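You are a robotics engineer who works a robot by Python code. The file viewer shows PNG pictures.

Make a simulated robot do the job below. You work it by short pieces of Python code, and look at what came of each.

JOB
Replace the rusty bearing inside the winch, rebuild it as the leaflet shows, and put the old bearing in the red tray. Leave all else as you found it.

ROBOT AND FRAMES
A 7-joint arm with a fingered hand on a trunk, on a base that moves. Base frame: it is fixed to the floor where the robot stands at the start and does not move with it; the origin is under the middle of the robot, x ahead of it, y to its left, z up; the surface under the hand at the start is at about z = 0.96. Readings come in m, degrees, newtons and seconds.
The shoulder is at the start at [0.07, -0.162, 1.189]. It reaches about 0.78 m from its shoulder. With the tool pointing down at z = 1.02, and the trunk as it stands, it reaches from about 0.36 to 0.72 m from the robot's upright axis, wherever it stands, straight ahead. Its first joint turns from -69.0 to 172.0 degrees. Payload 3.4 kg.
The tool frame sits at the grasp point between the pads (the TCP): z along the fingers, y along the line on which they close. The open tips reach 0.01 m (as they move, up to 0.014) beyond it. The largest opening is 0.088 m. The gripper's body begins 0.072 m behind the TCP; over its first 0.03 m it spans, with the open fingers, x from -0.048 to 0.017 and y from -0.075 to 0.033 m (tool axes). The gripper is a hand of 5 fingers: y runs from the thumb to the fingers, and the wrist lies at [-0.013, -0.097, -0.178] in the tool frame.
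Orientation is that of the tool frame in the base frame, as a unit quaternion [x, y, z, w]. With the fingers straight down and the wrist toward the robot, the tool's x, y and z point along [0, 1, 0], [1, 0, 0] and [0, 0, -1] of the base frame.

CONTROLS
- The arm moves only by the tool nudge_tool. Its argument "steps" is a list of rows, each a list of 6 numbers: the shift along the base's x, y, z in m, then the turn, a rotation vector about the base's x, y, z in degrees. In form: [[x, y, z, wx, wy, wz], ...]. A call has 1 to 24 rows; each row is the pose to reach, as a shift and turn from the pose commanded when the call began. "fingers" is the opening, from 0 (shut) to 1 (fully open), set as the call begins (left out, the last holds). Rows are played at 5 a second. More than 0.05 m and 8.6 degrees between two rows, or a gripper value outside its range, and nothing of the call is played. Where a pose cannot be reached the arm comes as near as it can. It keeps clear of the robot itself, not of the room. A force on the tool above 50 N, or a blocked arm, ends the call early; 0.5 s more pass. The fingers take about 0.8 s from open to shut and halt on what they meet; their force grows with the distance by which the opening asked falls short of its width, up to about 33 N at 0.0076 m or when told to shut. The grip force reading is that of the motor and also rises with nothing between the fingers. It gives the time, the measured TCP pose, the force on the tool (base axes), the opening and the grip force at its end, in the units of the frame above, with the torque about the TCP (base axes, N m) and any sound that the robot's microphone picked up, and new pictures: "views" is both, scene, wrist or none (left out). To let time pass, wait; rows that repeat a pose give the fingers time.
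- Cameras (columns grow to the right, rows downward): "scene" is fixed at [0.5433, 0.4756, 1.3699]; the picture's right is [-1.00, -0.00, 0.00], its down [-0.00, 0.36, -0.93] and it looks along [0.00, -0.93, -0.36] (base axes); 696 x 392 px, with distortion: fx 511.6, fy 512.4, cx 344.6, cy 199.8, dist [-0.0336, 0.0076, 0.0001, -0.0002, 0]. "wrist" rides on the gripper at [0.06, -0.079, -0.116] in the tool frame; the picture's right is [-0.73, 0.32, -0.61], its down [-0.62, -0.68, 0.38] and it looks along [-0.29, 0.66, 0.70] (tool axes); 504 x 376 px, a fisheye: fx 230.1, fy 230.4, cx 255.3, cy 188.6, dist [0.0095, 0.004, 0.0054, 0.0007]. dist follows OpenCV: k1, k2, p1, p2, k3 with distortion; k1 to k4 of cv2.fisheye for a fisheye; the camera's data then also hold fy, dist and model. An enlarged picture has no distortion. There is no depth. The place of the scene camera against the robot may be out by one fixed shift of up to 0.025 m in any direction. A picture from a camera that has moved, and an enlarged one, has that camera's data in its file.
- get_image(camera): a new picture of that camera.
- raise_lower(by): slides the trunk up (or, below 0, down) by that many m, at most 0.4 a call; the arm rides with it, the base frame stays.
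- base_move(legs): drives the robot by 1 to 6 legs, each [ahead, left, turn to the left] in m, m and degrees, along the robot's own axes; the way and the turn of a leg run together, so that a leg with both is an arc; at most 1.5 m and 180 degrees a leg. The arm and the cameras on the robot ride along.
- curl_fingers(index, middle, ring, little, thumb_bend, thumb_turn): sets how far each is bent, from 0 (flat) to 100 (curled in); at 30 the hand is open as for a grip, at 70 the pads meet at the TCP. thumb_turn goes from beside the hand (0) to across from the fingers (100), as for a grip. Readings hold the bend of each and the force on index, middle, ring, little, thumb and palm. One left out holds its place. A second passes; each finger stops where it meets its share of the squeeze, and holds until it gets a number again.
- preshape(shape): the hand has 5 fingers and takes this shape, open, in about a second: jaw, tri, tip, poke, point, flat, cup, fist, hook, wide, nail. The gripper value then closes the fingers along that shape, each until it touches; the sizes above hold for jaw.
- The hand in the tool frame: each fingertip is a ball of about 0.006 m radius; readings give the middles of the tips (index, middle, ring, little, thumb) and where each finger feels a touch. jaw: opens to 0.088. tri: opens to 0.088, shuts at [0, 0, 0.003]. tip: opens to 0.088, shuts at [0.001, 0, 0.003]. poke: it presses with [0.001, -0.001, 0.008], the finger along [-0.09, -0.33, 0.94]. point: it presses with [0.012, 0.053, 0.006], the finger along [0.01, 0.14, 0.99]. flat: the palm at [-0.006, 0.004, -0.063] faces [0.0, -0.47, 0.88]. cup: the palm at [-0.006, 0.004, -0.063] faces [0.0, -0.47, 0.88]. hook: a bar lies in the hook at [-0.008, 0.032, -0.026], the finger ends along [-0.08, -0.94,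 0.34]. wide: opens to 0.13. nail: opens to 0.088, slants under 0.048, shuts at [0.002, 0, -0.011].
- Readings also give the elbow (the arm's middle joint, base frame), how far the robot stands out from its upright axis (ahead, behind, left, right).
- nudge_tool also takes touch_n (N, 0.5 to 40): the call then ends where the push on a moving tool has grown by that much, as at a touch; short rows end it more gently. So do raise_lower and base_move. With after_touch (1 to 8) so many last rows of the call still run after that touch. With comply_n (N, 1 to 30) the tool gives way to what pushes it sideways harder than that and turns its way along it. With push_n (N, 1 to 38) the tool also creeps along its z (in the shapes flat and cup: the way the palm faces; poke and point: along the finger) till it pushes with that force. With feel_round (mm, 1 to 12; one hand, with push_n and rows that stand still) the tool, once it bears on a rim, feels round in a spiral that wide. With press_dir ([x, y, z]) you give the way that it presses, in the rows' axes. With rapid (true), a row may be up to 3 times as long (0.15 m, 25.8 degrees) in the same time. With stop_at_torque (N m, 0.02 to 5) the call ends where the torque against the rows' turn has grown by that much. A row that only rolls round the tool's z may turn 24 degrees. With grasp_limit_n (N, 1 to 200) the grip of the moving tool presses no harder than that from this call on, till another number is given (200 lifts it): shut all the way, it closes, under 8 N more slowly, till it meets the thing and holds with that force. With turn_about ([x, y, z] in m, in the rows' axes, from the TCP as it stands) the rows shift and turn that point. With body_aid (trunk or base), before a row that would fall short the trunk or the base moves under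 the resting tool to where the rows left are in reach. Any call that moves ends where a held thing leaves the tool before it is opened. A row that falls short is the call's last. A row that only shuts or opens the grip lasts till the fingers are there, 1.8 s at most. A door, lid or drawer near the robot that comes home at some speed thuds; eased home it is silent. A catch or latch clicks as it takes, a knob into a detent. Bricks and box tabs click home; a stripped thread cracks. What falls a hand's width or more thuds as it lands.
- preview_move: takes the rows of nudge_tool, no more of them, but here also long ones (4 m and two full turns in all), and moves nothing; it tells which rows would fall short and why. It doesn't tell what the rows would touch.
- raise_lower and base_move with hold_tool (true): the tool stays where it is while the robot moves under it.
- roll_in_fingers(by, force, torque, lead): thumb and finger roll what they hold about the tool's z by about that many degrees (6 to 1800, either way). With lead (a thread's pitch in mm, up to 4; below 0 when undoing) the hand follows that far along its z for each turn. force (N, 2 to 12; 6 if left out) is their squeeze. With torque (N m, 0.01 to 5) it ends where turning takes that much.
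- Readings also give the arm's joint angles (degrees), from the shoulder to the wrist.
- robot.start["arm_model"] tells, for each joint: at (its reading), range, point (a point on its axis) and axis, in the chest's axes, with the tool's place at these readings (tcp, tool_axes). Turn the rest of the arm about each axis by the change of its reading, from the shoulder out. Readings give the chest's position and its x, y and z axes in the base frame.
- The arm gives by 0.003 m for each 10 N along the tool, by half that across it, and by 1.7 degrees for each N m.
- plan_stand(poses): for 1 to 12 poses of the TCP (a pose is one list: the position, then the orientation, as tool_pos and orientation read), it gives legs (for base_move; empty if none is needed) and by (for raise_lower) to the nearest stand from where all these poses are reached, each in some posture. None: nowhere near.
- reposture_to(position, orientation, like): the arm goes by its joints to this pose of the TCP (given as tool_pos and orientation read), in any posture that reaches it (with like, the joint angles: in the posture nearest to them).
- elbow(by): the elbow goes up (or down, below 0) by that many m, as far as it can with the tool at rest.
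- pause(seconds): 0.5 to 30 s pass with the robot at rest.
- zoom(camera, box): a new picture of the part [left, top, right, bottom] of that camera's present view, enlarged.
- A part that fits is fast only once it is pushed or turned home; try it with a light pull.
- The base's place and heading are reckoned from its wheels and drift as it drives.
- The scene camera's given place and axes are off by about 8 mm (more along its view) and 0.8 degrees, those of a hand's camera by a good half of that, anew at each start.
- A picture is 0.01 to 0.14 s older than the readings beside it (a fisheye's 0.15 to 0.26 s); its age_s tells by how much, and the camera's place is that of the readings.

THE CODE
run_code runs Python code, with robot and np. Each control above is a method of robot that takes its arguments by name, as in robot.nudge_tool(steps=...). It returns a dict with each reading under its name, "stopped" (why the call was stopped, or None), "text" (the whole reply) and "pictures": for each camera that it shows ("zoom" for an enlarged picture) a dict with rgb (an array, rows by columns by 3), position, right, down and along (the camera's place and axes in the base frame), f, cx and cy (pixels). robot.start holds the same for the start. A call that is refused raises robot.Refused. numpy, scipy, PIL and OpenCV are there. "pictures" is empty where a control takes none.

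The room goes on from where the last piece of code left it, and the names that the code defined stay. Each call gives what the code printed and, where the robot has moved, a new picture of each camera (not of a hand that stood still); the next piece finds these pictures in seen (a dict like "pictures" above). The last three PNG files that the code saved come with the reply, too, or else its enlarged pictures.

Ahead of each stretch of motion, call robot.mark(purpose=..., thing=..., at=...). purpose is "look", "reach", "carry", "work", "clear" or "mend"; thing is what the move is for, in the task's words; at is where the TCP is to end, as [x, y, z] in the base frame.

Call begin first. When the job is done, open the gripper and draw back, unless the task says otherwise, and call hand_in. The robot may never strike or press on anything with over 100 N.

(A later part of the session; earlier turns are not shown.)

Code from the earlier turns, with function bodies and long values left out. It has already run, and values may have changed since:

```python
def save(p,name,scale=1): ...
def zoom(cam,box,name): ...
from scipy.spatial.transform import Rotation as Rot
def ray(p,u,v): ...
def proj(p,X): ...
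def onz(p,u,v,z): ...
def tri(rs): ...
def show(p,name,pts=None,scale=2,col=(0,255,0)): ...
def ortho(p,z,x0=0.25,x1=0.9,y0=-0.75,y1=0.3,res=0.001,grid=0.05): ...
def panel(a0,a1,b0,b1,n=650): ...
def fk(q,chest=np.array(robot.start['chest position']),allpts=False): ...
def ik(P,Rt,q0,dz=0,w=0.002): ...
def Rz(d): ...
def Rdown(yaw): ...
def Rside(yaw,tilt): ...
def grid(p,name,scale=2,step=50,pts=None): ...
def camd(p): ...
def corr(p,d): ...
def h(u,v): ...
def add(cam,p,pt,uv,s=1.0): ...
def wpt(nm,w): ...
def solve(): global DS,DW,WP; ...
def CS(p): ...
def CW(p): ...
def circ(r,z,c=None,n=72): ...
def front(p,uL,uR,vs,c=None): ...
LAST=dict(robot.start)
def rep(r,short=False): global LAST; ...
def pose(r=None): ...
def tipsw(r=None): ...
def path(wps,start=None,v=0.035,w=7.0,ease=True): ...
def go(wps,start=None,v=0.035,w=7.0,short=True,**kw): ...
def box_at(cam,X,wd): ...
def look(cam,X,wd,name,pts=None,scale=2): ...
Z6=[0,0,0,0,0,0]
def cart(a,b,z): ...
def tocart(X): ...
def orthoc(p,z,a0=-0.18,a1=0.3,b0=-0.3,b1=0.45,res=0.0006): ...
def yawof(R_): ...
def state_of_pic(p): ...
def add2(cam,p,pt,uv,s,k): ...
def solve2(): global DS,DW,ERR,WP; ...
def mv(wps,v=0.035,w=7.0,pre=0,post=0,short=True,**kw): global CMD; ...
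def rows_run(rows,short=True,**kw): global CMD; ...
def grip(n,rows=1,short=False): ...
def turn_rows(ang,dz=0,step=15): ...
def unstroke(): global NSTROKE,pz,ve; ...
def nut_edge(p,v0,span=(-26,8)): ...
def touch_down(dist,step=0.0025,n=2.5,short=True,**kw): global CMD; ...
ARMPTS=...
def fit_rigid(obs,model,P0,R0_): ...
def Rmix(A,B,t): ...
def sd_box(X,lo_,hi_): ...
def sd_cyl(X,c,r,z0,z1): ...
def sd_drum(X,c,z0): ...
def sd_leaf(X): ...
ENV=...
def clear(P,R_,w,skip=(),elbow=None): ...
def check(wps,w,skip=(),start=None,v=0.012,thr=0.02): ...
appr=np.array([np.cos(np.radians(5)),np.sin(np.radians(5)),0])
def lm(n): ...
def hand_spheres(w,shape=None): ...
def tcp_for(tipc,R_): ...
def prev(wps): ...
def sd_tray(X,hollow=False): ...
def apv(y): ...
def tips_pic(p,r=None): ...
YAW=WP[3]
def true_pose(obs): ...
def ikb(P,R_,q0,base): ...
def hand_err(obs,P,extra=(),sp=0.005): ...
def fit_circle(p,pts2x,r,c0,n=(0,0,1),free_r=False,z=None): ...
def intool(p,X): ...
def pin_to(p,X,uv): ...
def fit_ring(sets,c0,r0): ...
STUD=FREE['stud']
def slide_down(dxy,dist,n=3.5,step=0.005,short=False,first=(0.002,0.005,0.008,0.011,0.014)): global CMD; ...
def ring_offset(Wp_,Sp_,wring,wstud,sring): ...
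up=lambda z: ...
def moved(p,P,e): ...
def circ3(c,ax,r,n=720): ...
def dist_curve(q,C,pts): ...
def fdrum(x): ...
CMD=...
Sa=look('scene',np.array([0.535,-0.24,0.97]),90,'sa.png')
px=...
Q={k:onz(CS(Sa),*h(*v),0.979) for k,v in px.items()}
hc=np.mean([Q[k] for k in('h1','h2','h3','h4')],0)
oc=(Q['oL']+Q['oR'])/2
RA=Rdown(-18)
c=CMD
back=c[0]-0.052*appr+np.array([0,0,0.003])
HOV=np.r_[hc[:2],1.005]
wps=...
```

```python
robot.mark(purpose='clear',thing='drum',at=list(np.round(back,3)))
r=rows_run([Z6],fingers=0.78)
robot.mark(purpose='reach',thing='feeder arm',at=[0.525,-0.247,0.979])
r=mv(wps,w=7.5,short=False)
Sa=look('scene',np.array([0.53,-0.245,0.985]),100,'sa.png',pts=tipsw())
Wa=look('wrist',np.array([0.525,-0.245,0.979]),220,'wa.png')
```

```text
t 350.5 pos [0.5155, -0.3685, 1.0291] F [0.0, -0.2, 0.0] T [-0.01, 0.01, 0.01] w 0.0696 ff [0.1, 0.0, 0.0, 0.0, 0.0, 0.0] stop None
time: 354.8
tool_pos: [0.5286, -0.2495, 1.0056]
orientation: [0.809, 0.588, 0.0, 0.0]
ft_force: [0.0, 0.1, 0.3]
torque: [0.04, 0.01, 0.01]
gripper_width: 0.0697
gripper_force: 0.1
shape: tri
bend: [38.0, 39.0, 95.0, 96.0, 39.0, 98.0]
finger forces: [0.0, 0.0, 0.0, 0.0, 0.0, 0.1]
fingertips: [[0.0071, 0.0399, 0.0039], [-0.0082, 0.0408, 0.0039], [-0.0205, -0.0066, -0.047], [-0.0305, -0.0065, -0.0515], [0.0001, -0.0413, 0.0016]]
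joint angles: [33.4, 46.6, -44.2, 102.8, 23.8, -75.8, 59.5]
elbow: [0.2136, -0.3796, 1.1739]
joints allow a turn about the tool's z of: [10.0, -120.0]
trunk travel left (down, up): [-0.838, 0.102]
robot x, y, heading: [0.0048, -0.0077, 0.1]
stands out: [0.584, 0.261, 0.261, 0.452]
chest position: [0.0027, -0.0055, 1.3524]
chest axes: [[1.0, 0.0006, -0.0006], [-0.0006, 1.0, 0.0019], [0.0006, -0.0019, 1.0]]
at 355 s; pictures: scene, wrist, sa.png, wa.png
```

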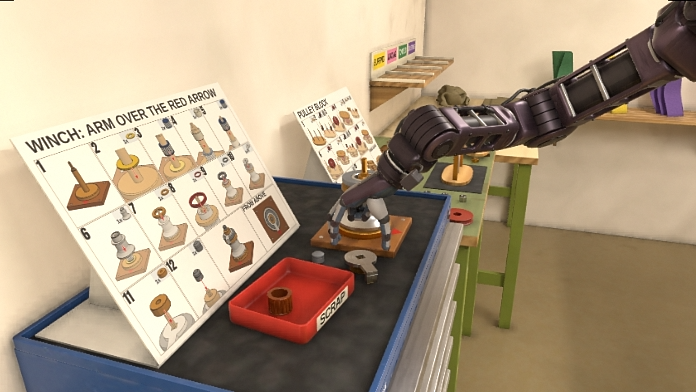

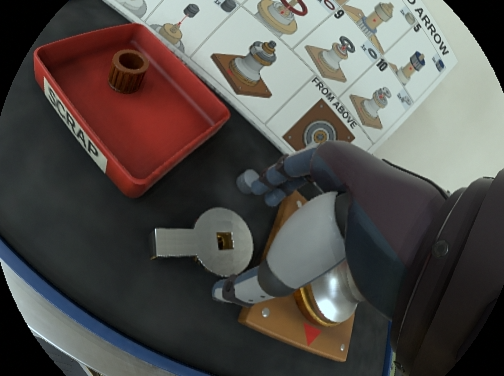

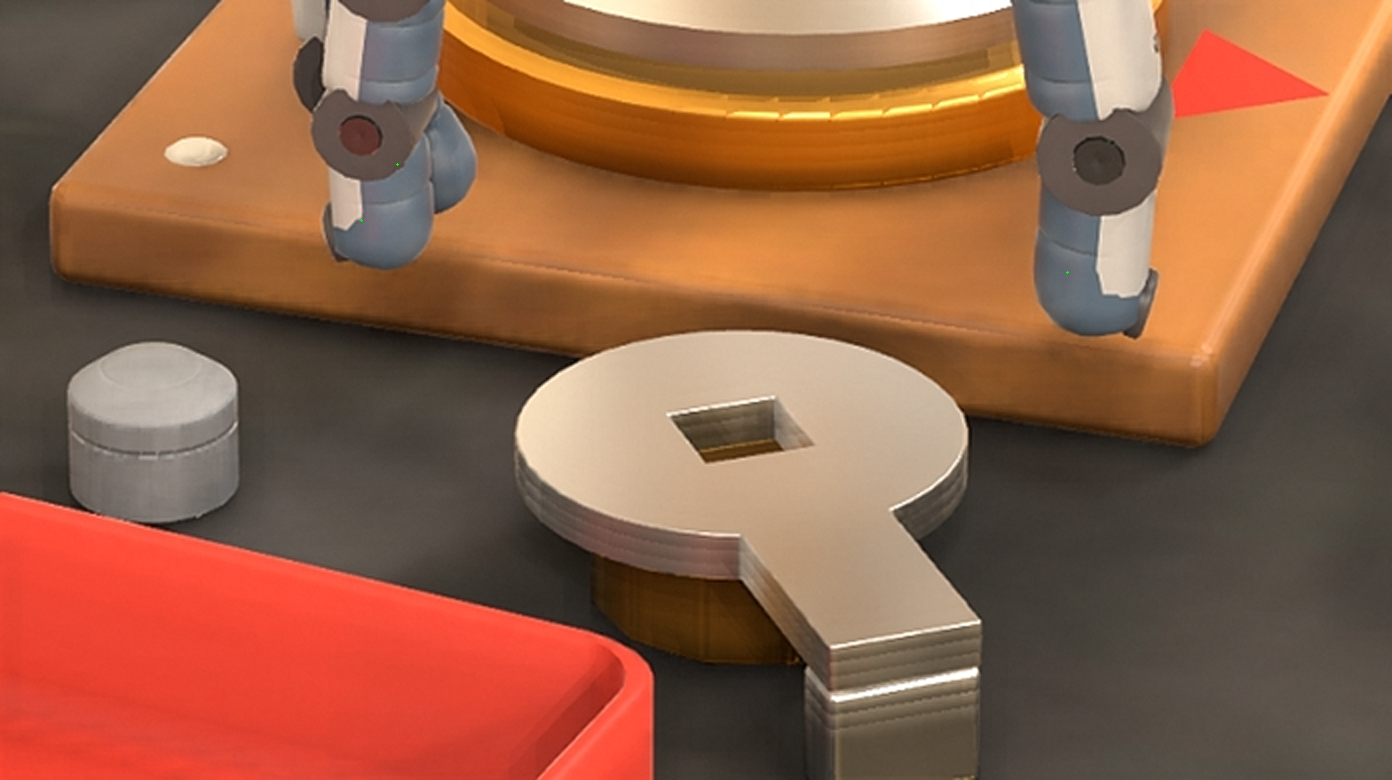

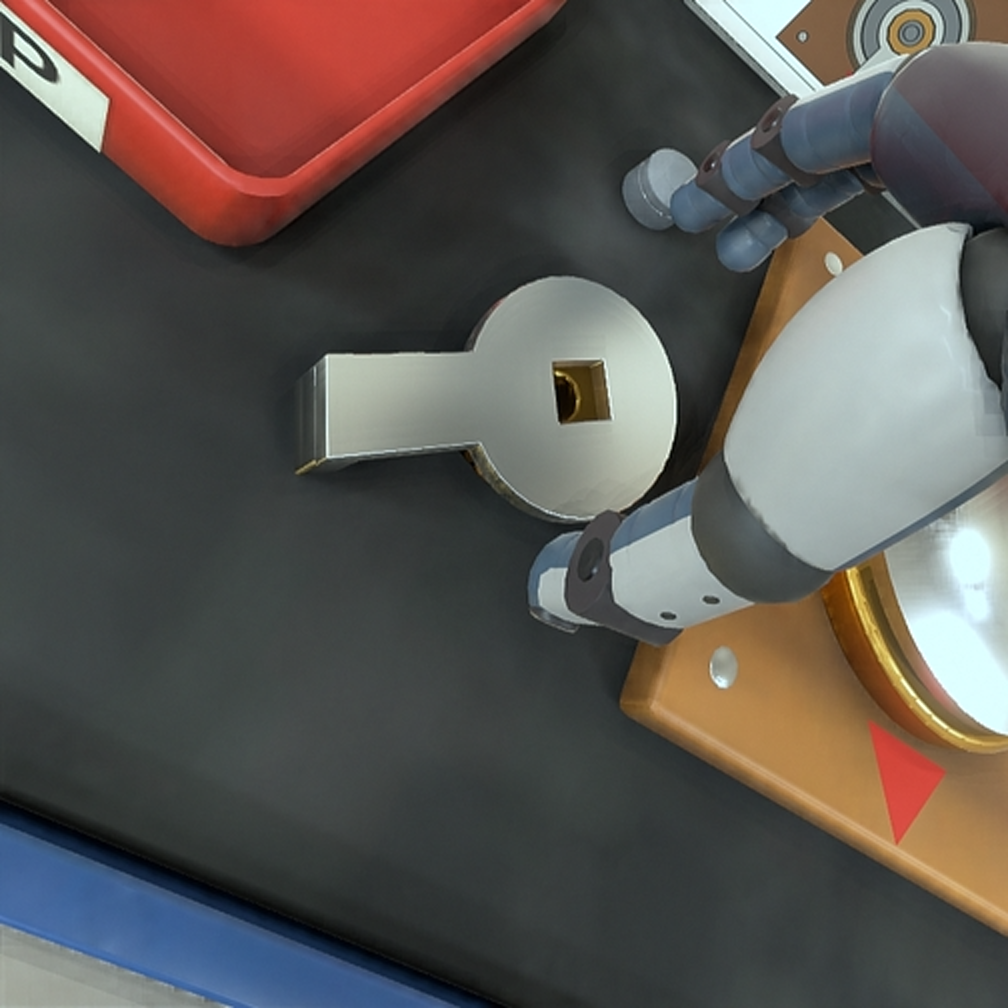

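```python
Pn,Rn=state_of_pic(Wa); Tp=tips_pic(Wa)
obs=[(Wa,'A',(834,264)),(Wa,'B',(723,667)),(Wa,'tip',(896,845)),(Wa,'ar1',(870,721)),(Wa,'ar2',(945,772))]
e=hand_err(obs,Pn,extra=[(Sa,Tp[0],(384,220)),(Sa,Tp[4],(1088,283))])
print('true TCP',Pn+e[:3],'pic',Pn,'CMD',CMD[0]); qw=moved(Wa,Pn,e)
wp={'oL':(327,354),'oR':(326,459),'nL':(473,351),'nR':(479,444),'h1':(553,361),'h2':(605,360),'h3':(612,420),'h4':(559,423)}
sp={'oR':(980,622),'oL':(831,649),'nL':(739,536),'nR':(890,512),'h1':(705,463),'h2':(667,413),'h3':(775,397),'h4':(815,446)}
o=[(qw,k,v,1) for k,v in wp.items()]+[(CS(Sa),k,v,0.6) for k,v in sp.items()]
Pa,Ra=fit_rigid(o,ARMPTS,hc,Rz(109)); print(Pa,Rot.from_matrix(Ra).as_euler('zyx',degrees=True),Ra[:,2],np.degrees(np.arctan2(Ra[1,0],Ra[0,0])))
print('tips true',Tp[[0,1,4]]+e[:3])
```

```text
err mm [-2.21  0.27 -1.67] deg [ 0.08 -0.28 -0.19] res [-1.2 -0.6  1.6  1.6  0.2  0.9 -2.1 -0.7  0.6 -0.5 -0.4  1.7  1.3 -1.5]
true TCP [ 0.526  -0.2494  1.005 ] pic [ 0.5282 -0.2497  1.0066] CMD [ 0.5253 -0.2471  1.005 ]
res [-0.3  1.   0.6 -0.2 -0.   0.8  0.4 -0.5 -0.6  0.3 -1.1  0.  -0.6 -0.6 -0.1  0.2 -0.4  0.6 -0.9 -0.3  0.6 -0.6 -0.7 -0.2  0.6 -0.4  0.7 -0.2 -0.3
 -0.1 -0.5 -0.1]
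[ 0.5254 -0.2453  0.98  ] [108.6203  -0.513    0.3807] [-0.009  -0.0066  0.9999] 108.6196025174036
tips true [[ 0.5661 -0.255   1.0011]
 [ 0.5623 -0.2698  1.0011]
 [ 0.4867 -0.2366  1.0033]]
at 355 s; pictures: none, as the robot has not moved
```

```python
tgt=CMD[0]+np.array([-0.0002,0.0039,-0.0252])
r=mv([(CMD[0]+np.array([-0.0002,0.0036,-0.012]),None),(tgt,None)],v=0.008)
Sa=look('scene',np.array([0.53,-0.245,0.985]),80,'sa.png',pts=tipsw())
Wa=look('wrist',np.array([0.525,-0.245,0.979]),200,'wa.png')
print(LAST['fingertips'])
```

```text
t 356.2 pos [0.5276, -0.2437, 0.979] F [-0.3, -0.3, -0.9] T [0.03, -0.03, 0.03] w 0.0697 ff [0.0, 0.0, 0.1, 0.0, 0.1, 0.0] stop None
[[0.0071, 0.0399, 0.0039], [-0.0082, 0.0408, 0.0039], [-0.0205, -0.0066, -0.047], [-0.0305, -0.0065, -0.0515], [0.0001, -0.0413, 0.0016]]
at 356 s; pictures: scene, wrist, sa.png, wa.png
```

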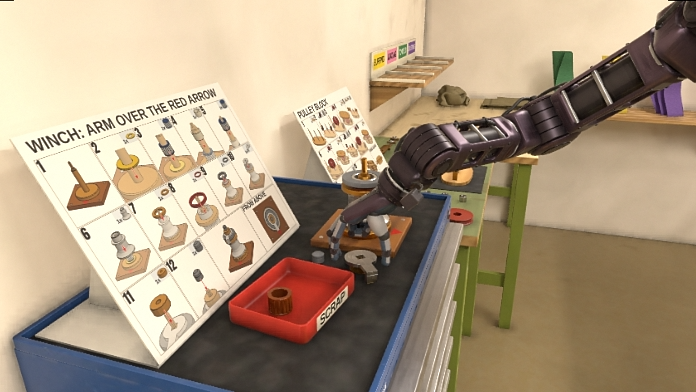

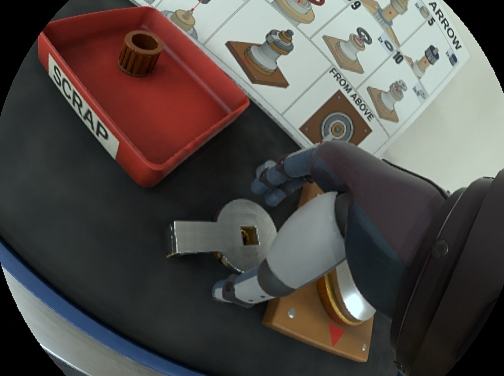

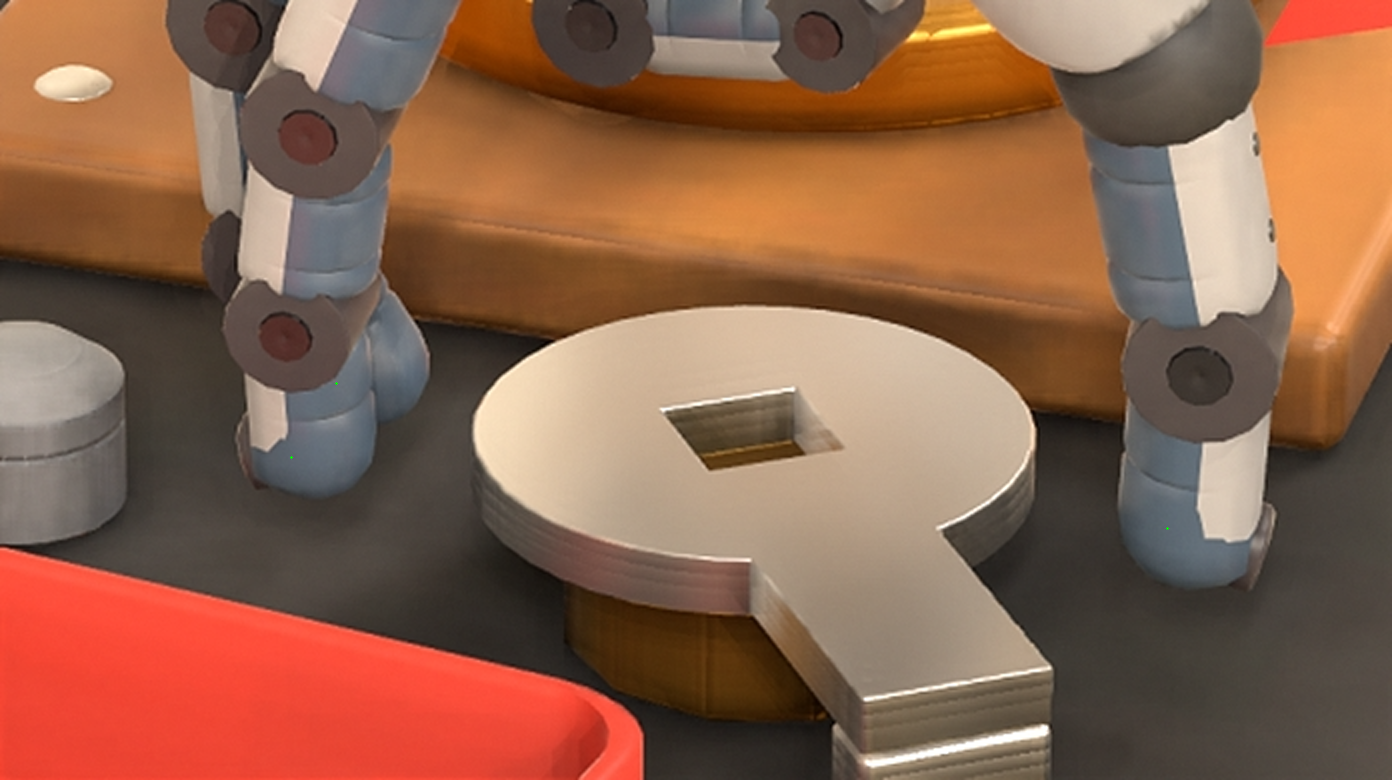

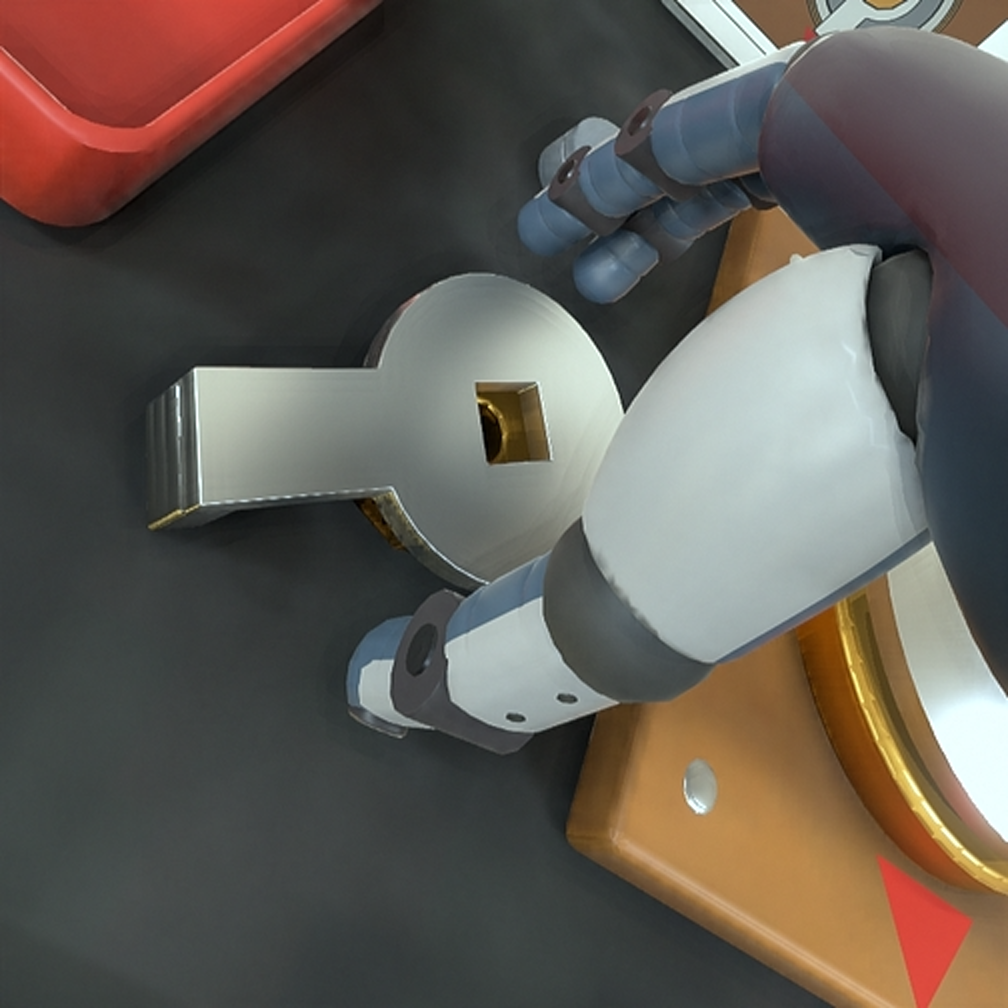

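```python
wp={'oL':(195,368),'oR':(200,504),'nL':(379,368),'nR':(393,488),'h1':(475,382),'h2':(538,382),'h3':(552,461),'h4':(487,463)}
Pn,Rn=state_of_pic(Wa); Tp=tips_pic(Wa)
obs=[(Wa,Pa+Ra@np.array(ARMPTS[k]),v) for k,v in wp.items()]+[(Wa,'B',(700,787)),(Wa,'ar1',(877,855)),(Wa,'ar2',(973,921))]
e=hand_err(obs,Pn); qw=moved(Wa,Pn,e); print('true TCP',Pn+e[:3],'rel arm-TCP',Pa-Pn-e[:3])
for w_,s_ in (((547,226),(322,442)),((601,274),(375,368))):
    print(tri([ray(qw,*h(*w_)),ray(CS(Sa),*h(*s_))]))
print(Tp[[0,1,4]]+e[:3])
print('thumb z from scene',[onz(CS(Sa),*h(1183,527),z) for z in (0.975,0.976,0.977,0.978)])
```

```text
err mm [-1.91 -0.28  0.86] deg [ 0.37 -0.08 -0.11] res [ 0.   0.   0.4  0.5 -0.4  0.3 -1.  -0.6  0.8  0.4 -0.1 -0.1 -0.8 -2.1  0.8  0.3  1.7  0.8 -1.  -0.  -0.7  0.4]
true TCP [ 0.5259 -0.2443  0.9811] rel arm-TCP [-0.0005 -0.0009 -0.0011]
(array([ 0.5654, -0.2493,  0.9775]), [0.0008965190828309123, 0.000896519082830999])
(array([ 0.5605, -0.2629,  0.9779]), [0.0006650807814114807, 0.0006650807814114343])
[[ 0.566  -0.2499  0.9772]
 [ 0.5622 -0.2647  0.9772]
 [ 0.4866 -0.2315  0.9795]]
thumb z from scene [array([ 0.4865, -0.2356,  0.975 ]), array([ 0.4867, -0.2337,  0.976 ]), array([ 0.4868, -0.2319,  0.977 ]), array([ 0.487, -0.23 ,  0.978])]
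at 356 s; pictures: none, as the robot has not moved
```

```python
r=grip(12)
Sa=look('scene',np.array([0.53,-0.245,0.985]),80,'sa.png')
Wa=look('wrist',np.array([0.525,-0.245,0.979]),200,'wa.png')
```

```text
time: 357.5
tool_pos: [0.5277, -0.2436, 0.979]
orientation: [0.809, 0.588, 0.001, 0.001]
ft_force: [1.0, 0.6, -0.4]
mean force: [0.05, -0.09, -0.07]
torque: [0.01, 0.01, -0.02]
gripper_width: 0.049
gripper_force: 0.0
shape: tri
bend: [48.0, 48.0, 95.0, 96.0, 48.0, 100.0]
finger forces: [0.1, 0.3, 0.0, 0.0, 0.1, 0.1]
fingertips: [[0.0073, 0.0305, 0.0041], [-0.0072, 0.0296, 0.0038], [-0.0205, -0.0066, -0.047], [-0.0305, -0.0065, -0.0515], [0.0007, -0.0304, 0.0019]]
touch: [-, [-0.0063, 0.0249, 0.004], -, -, -]
joint angles: [31.4, 44.8, -45.1, 99.9, 20.9, -72.6, 60.2]
elbow: [0.2133, -0.3649, 1.1633]
joints allow a turn about the tool's z of: [10.0, -120.0]
trunk travel left (down, up): [-0.838, 0.102]
robot x, y, heading: [0.0048, -0.0077, 0.1]
stands out: [0.58, 0.261, 0.261, 0.444]
chest position: [0.0028, -0.0055, 1.3524]
chest axes: [[1.0, 0.0005, -0.0006], [-0.0005, 1.0, 0.0019], [0.0006, -0.0019, 1.0]]
at 358 s; pictures: scene, wrist, sa.png, wa.png
```

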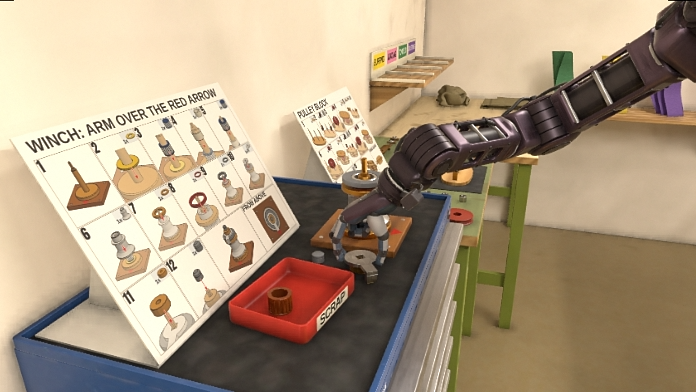

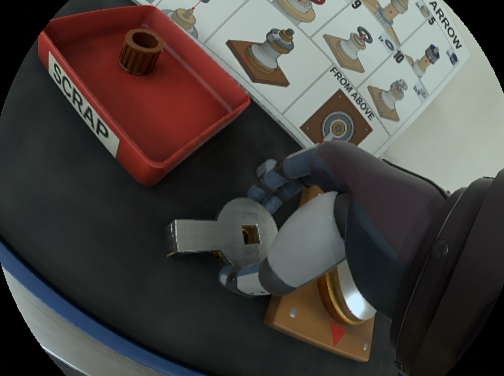

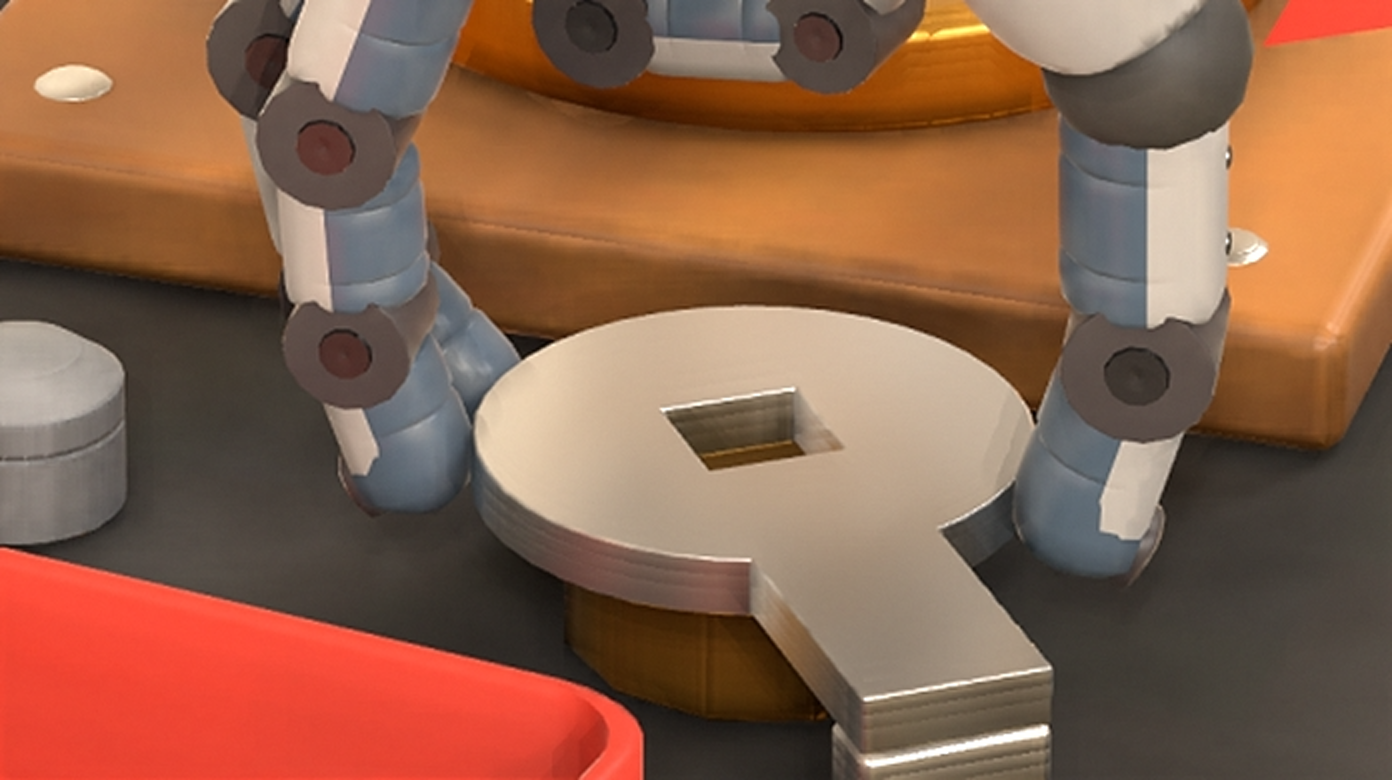

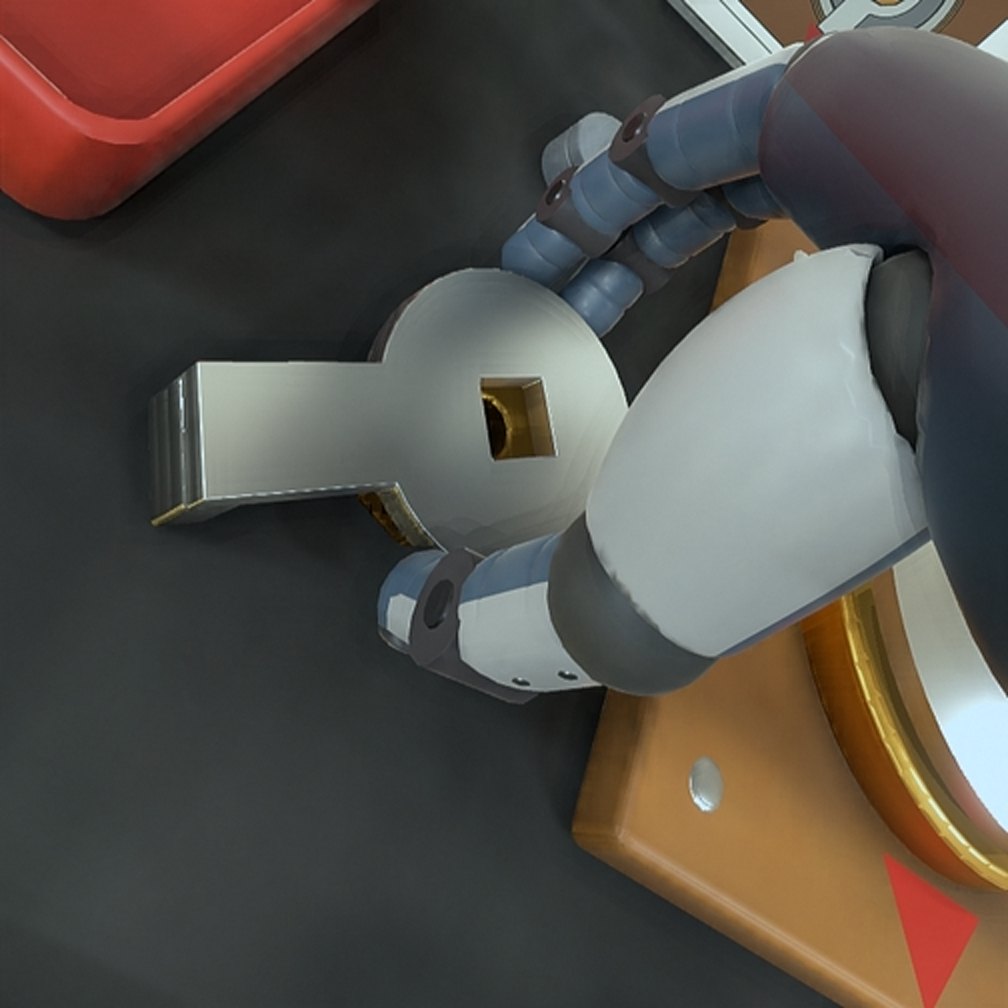

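```python
r=rep(robot.pause(seconds=0.5))
Sa=look('scene',np.array([0.53,-0.245,0.985]),80,'sa.png')
```

```text
time: 358.0
tool_pos: [0.5276, -0.2435, 0.9787]
orientation: [0.809, 0.588, 0.0, 0.0]
ft_force: [0.9, -0.5, 0.3]
mean force: [0.32, 0.05, 0.0]
torque: [0.02, -0.01, 0.0]
gripper_width: 0.0452
gripper_force: 12.1
shape: tri
bend: [49.0, 49.0, 96.0, 97.0, 50.0, 100.0]
finger forces: [2.5, 3.7, 0.0, 0.1, 6.5, 0.1]
fingertips: [[0.0076, 0.0294, 0.0032], [-0.0081, 0.029, 0.0035], [-0.0207, -0.0059, -0.0486], [-0.0296, -0.0067, -0.0532], [-0.0003, -0.0292, 0.0026]]
touch: [[0.0063, 0.0251, 0.003], [-0.0068, 0.0258, 0.0032], -, -, [0.0007, -0.0255, 0.0021]]
joint angles: [31.4, 44.7, -45.1, 99.9, 20.9, -72.6, 60.2]
elbow: [0.2133, -0.3649, 1.1633]
trunk travel left (down, up): [-0.838, 0.102]
robot x, y, heading: [0.0048, -0.0077, 0.1]
stands out: [0.579, 0.261, 0.261, 0.444]
chest position: [0.0028, -0.0054, 1.3524]
chest axes: [[1.0, 0.0006, -0.0006], [-0.0006, 1.0, 0.0019], [0.0006, -0.0019, 1.0]]
at 358 s; pictures: scene, wrist, sa.png
```

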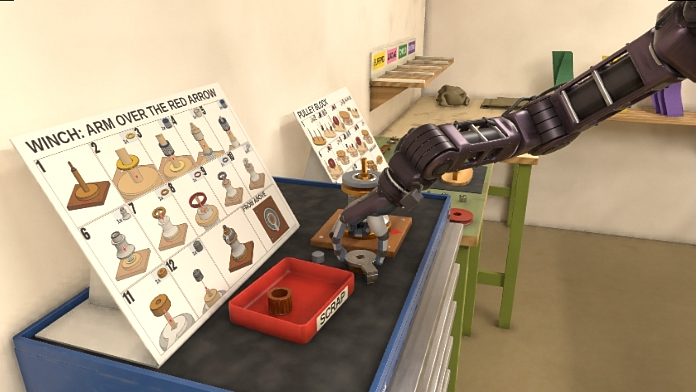

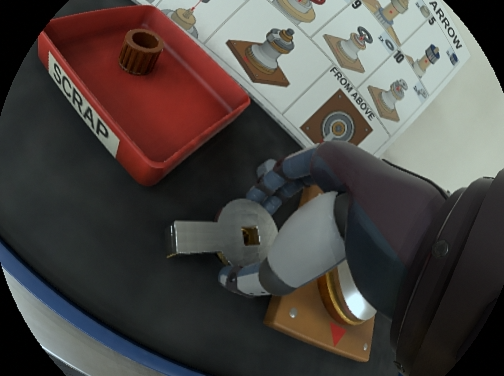

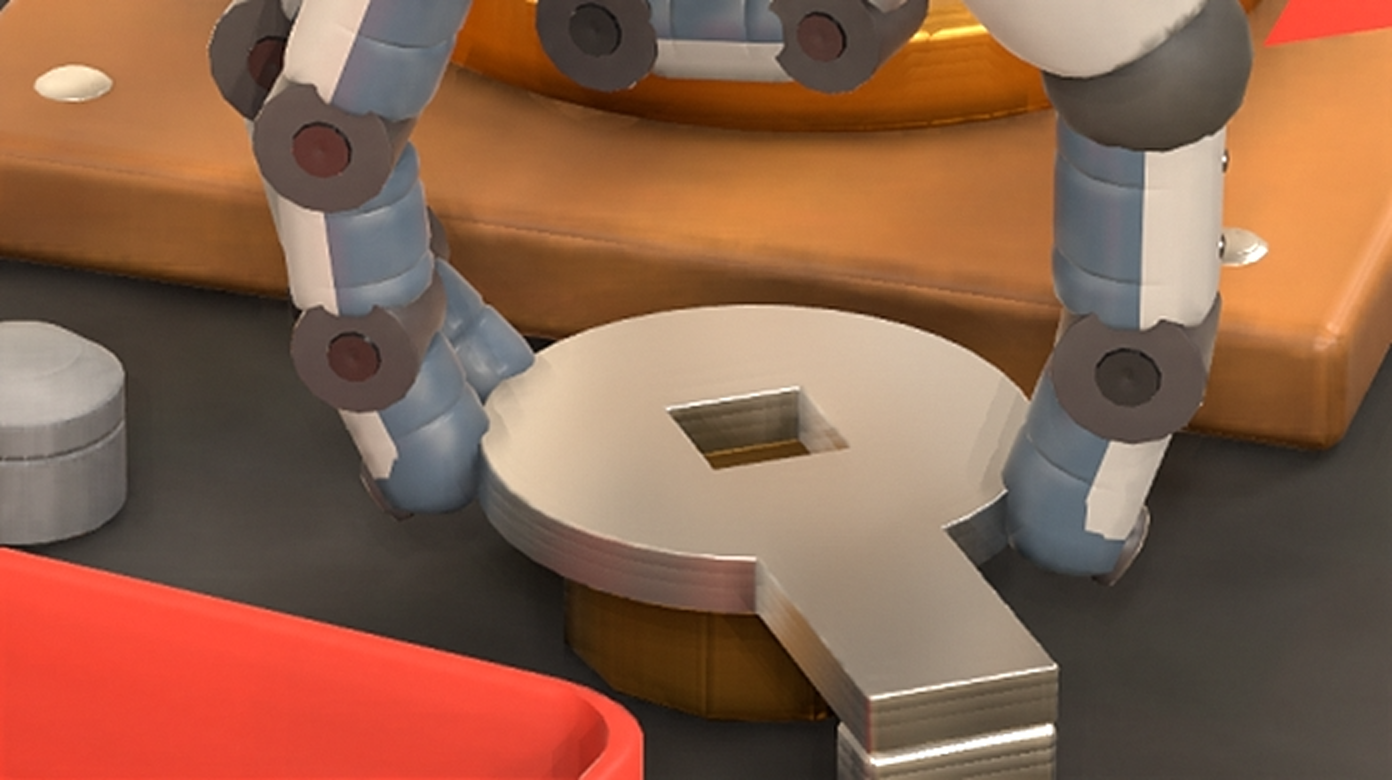

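```python
robot.mark(purpose='carry',thing='feeder arm',at=[0.5163,-0.3673,1.083])
AG=CMD[0].copy()
r=mv([(AG+up(0.02),None)],v=0.007,short=False)
Sa=look('scene',np.array([0.53,-0.245,0.99]),80,'sa.png')
Wa=look('wrist',np.array([0.525,-0.245,0.999]),200,'wa.png')
```

```text
time: 359.2
tool_pos: [0.5289, -0.2438, 1.0]
orientation: [0.809, 0.588, 0.001, 0.001]
ft_force: [0.5, 1.0, -1.0]
torque: [-0.05, -0.04, -0.02]
gripper_width: 0.0434
gripper_force: 12.1
shape: tri
bend: [50.0, 50.0, 100.0, 100.0, 52.0, 100.0]
finger forces: [5.2, 6.4, 0.0, 0.1, 11.3, 0.1]
fingertips: [[0.0071, 0.0285, 0.003], [-0.0076, 0.0285, 0.0034], [-0.0209, -0.0046, -0.0545], [-0.0298, -0.006, -0.0577], [-0.0003, -0.0292, 0.0026]]
touch: [[0.0061, 0.0232, 0.0021], [-0.0072, 0.025, 0.0035], -, -, [-0.0006, -0.0254, 0.0014]]
joint angles: [32.7, 45.6, -44.2, 102.5, 22.6, -75.7, 59.7]
elbow: [0.2122, -0.372, 1.1697]
joints allow a turn about the tool's z of: [10.0, -120.0]
trunk travel left (down, up): [-0.838, 0.102]
robot x, y, heading: [0.0048, -0.0077, 0.1]
stands out: [0.579, 0.261, 0.261, 0.448]
chest position: [0.003, -0.0055, 1.3524]
chest axes: [[1.0, 0.0006, -0.0008], [-0.0006, 1.0, 0.0019], [0.0008, -0.0019, 1.0]]
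at 359 s; pictures: scene, wrist, sa.png, wa.png
```

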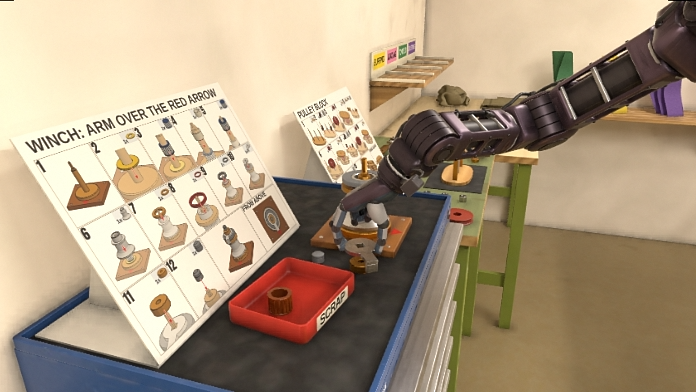

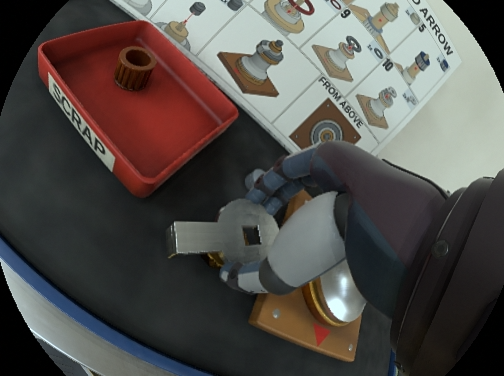

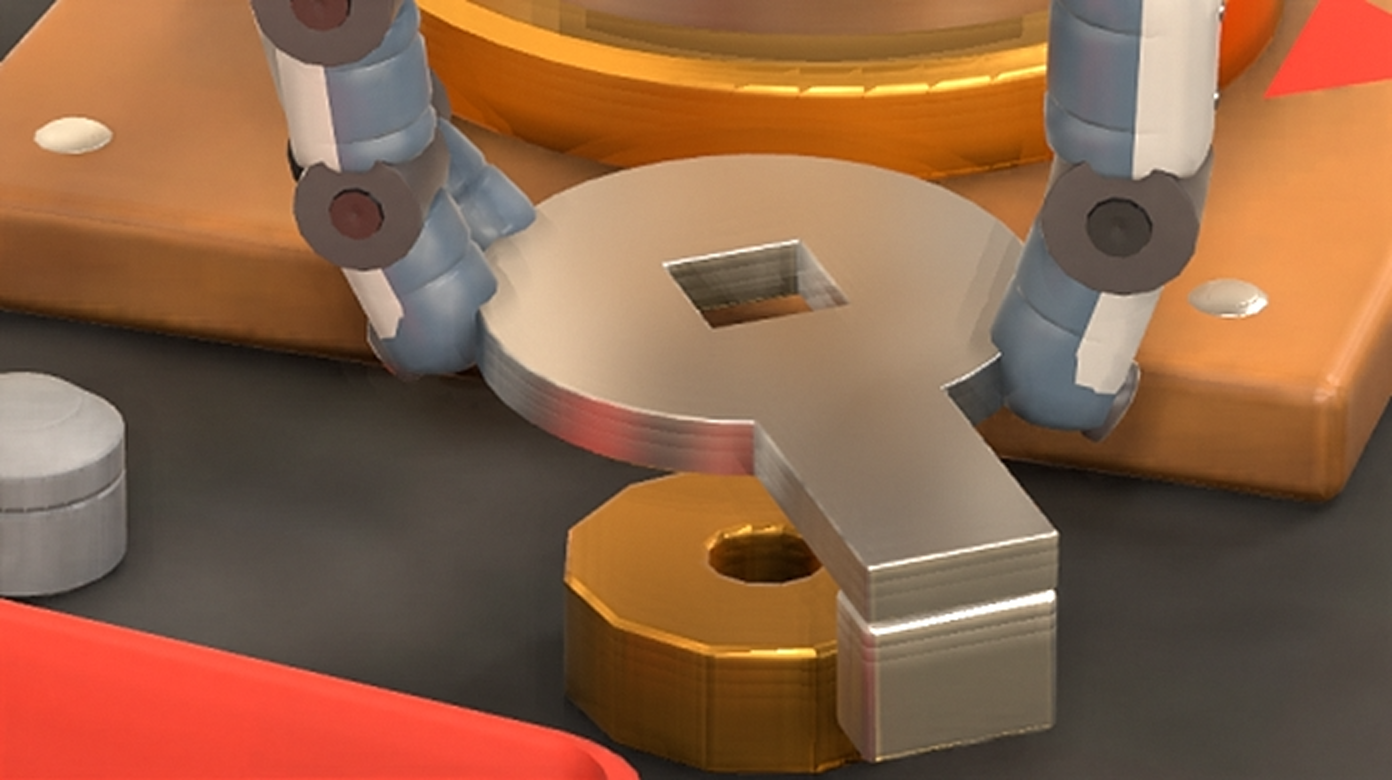

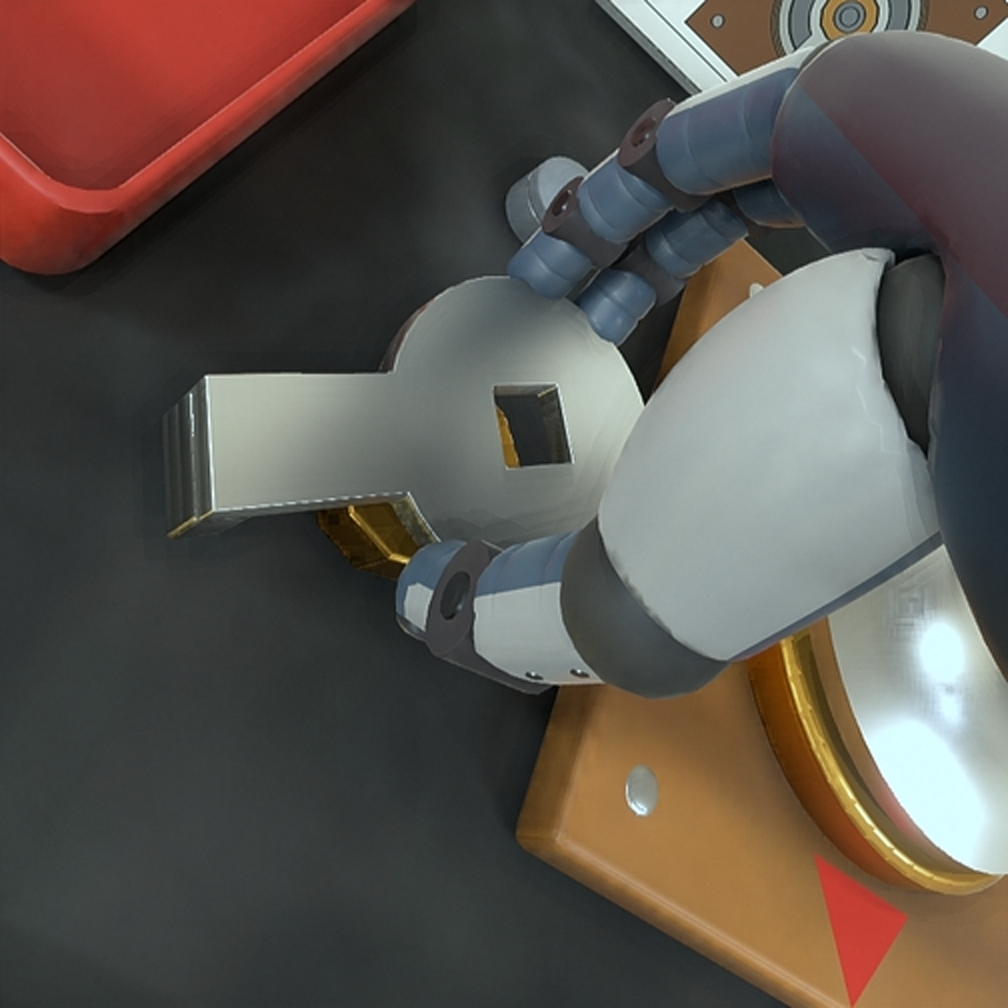

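```python
wp={'oL':(206,375),'oR':(214,510),'nL':(393,373),'nR':(409,493),'h1':(493,386),'h2':(557,384),'h3':(572,463),'h4':(506,467)}
sp={'oR':(1057,532),'oL':(869,568),'nL':(753,422),'nR':(944,388),'h1':(712,328),'h2':(663,264),'h3':(798,239),'h4':(849,304)}
Pn,Rn=state_of_pic(Wa)
e=hand_err([(Wa,'B',(641,791)),(Wa,'ar1',(815,855)),(Wa,'ar2',(907,917)),(Wa,'tip',(852,1007))],Pn); qw=moved(Wa,Pn,e)
o=[(qw,k,v,1) for k,v in wp.items()]+[(CS(Sa),k,v,0.4) for k,v in sp.items()]
Pa2,Ra2=fit_rigid(o,ARMPTS,Pa+up(0.02),Ra); print(Pa2,Ra2[:,2],np.degrees(np.arctan2(Ra2[1,0],Ra2[0,0])))
Rt=Rot.from_rotvec(e[3:]).as_matrix()@Rn; Pt=Pn+e[:3]
relP=Rt.T@(Pa2-Pt); relR=Rt.T@Ra2; print('rel',relP,'true TCP',Pt,CMD[0])
RS=Rz(180+YAW)@Ra2.T@CMD[1]
print('hand tilt',RS[:,2],yawof(RS))
HOV=STUD+up(0.0055+0.006)-RS@relP; print(HOV)
wps=[(CMD[0]+np.array([-0.001,-0.004,0.06]),None,0.025),(cart(-0.024,0.095,1.112),Rmix(RA,RS,0.12),0.025),(cart(-0.012,0.05,1.132),Rmix(RA,RS,0.5),0.02),(np.r_[HOV[:2],1.127],Rmix(RA,RS,0.97),0.018),(HOV,RS,0.006)]
print(len(path(wps,CMD,w=6)))
check(wps,0.05,skip=('arm',),thr=0.03)
print(robot.preview_move(steps=path(wps,CMD,w=6))['text'])
```

```text
err mm [-1.42  0.08 -3.65] deg [ 0.21 -0.07 -0.15] res [ 1.4 -0.1 -1.3 -1.1  0.6 -0.4 -0.8  1.6]
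res [-0.6 -0.9 -0.6  0.8  0.3 -0.6  0.5 -0.4  0.6 -0.4  0.5 -0.   1.  -0.8  1.4 -0.   0.2 -0.1 -0.1 -0.1  1.1  0.3 -0.2  0.3  0.8  0.7  1.   1.1  0.4
  1.4  0.1  0.7]
[ 0.5249 -0.2456  0.9994] [0.0205 0.0281 0.9994] 108.69279811765664
rel [-0.0007 -0.0011 -0.0023] true TCP [ 0.5262 -0.2453  0.9971] [ 0.5251 -0.2432  0.9998]
hand tilt [-0.0102  0.0332 -0.9994] 35.26470045813271
[ 0.5168 -0.3659  1.1155]
16
{'spindle': (0.0166, 0.96)}
every row is in reach
fingertips at the last pose, as now bent (base frame): [[0.538, -0.345, 1.113], [0.546, -0.356, 1.113], [0.528, -0.389, 1.169], [0.532, -0.397, 1.173], [0.496, -0.384, 1.113]]
at 359 s; pictures: scene, wrist
```

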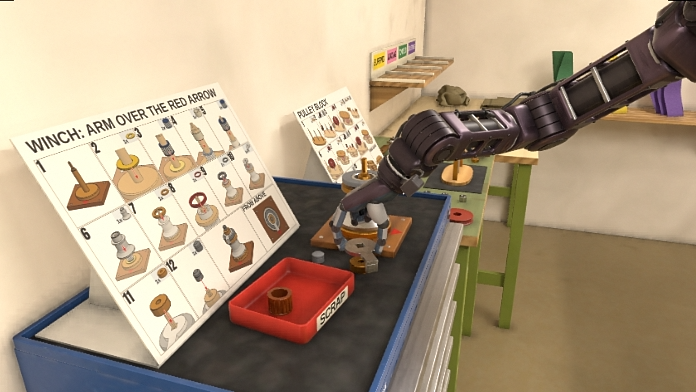

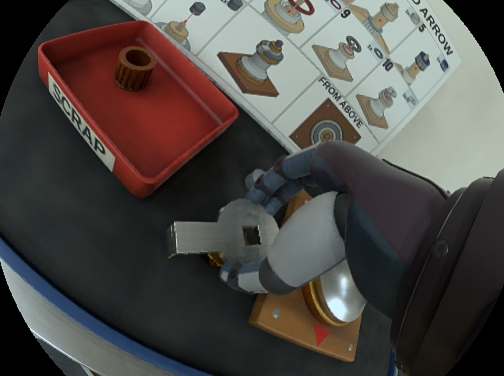

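```python
HOV[2]=1.118
wps[-1]=(HOV,RS,0.006)
r=mv(wps,w=6,short=False)
Sa=look('scene',np.array([0.508,-0.365,1.1]),90,'sa.png')
Wa=look('wrist',np.array([0.51,-0.365,1.11]),170,'wa.png')
```

```text
time: 362.6
tool_pos: [0.521, -0.3669, 1.119]
orientation: [0.458, 0.889, 0.015, -0.012]
ft_force: [0.7, -0.1, -0.9]
torque: [-0.01, -0.03, -0.03]
gripper_width: 0.0432
gripper_force: 11.4
shape: tri
bend: [51.0, 50.0, 100.0, 100.0, 52.0, 100.0]
finger forces: [5.0, 6.6, 0.0, 0.1, 11.5, 0.0]
fingertips: [[0.0061, 0.0266, 0.0027], [-0.0076, 0.0285, 0.0034], [-0.0212, -0.0038, -0.0556], [-0.031, -0.0051, -0.0583], [-0.0003, -0.0292, 0.0026]]
touch: [[0.0064, 0.0242, 0.0029], [-0.007, 0.0248, 0.0028], -, -, [-0.0006, -0.0251, 0.002]]
joint angles: [54.1, 69.8, -52.2, 82.3, 98.3, -59.6, -31.6]
elbow: [0.1885, -0.4473, 1.291]
joints allow a turn about the tool's z of: [80.0, -30.0]
trunk travel left (down, up): [-0.838, 0.102]
robot x, y, heading: [0.0048, -0.0077, 0.1]
stands out: [0.572, 0.261, 0.261, 0.514]
chest position: [0.0037, -0.0062, 1.3526]
chest axes: [[1.0, 0.0006, -0.0007], [-0.0006, 1.0, 0.0025], [0.0007, -0.0025, 1.0]]
at 363 s; pictures: scene, wrist, sa.png, wa.png
```

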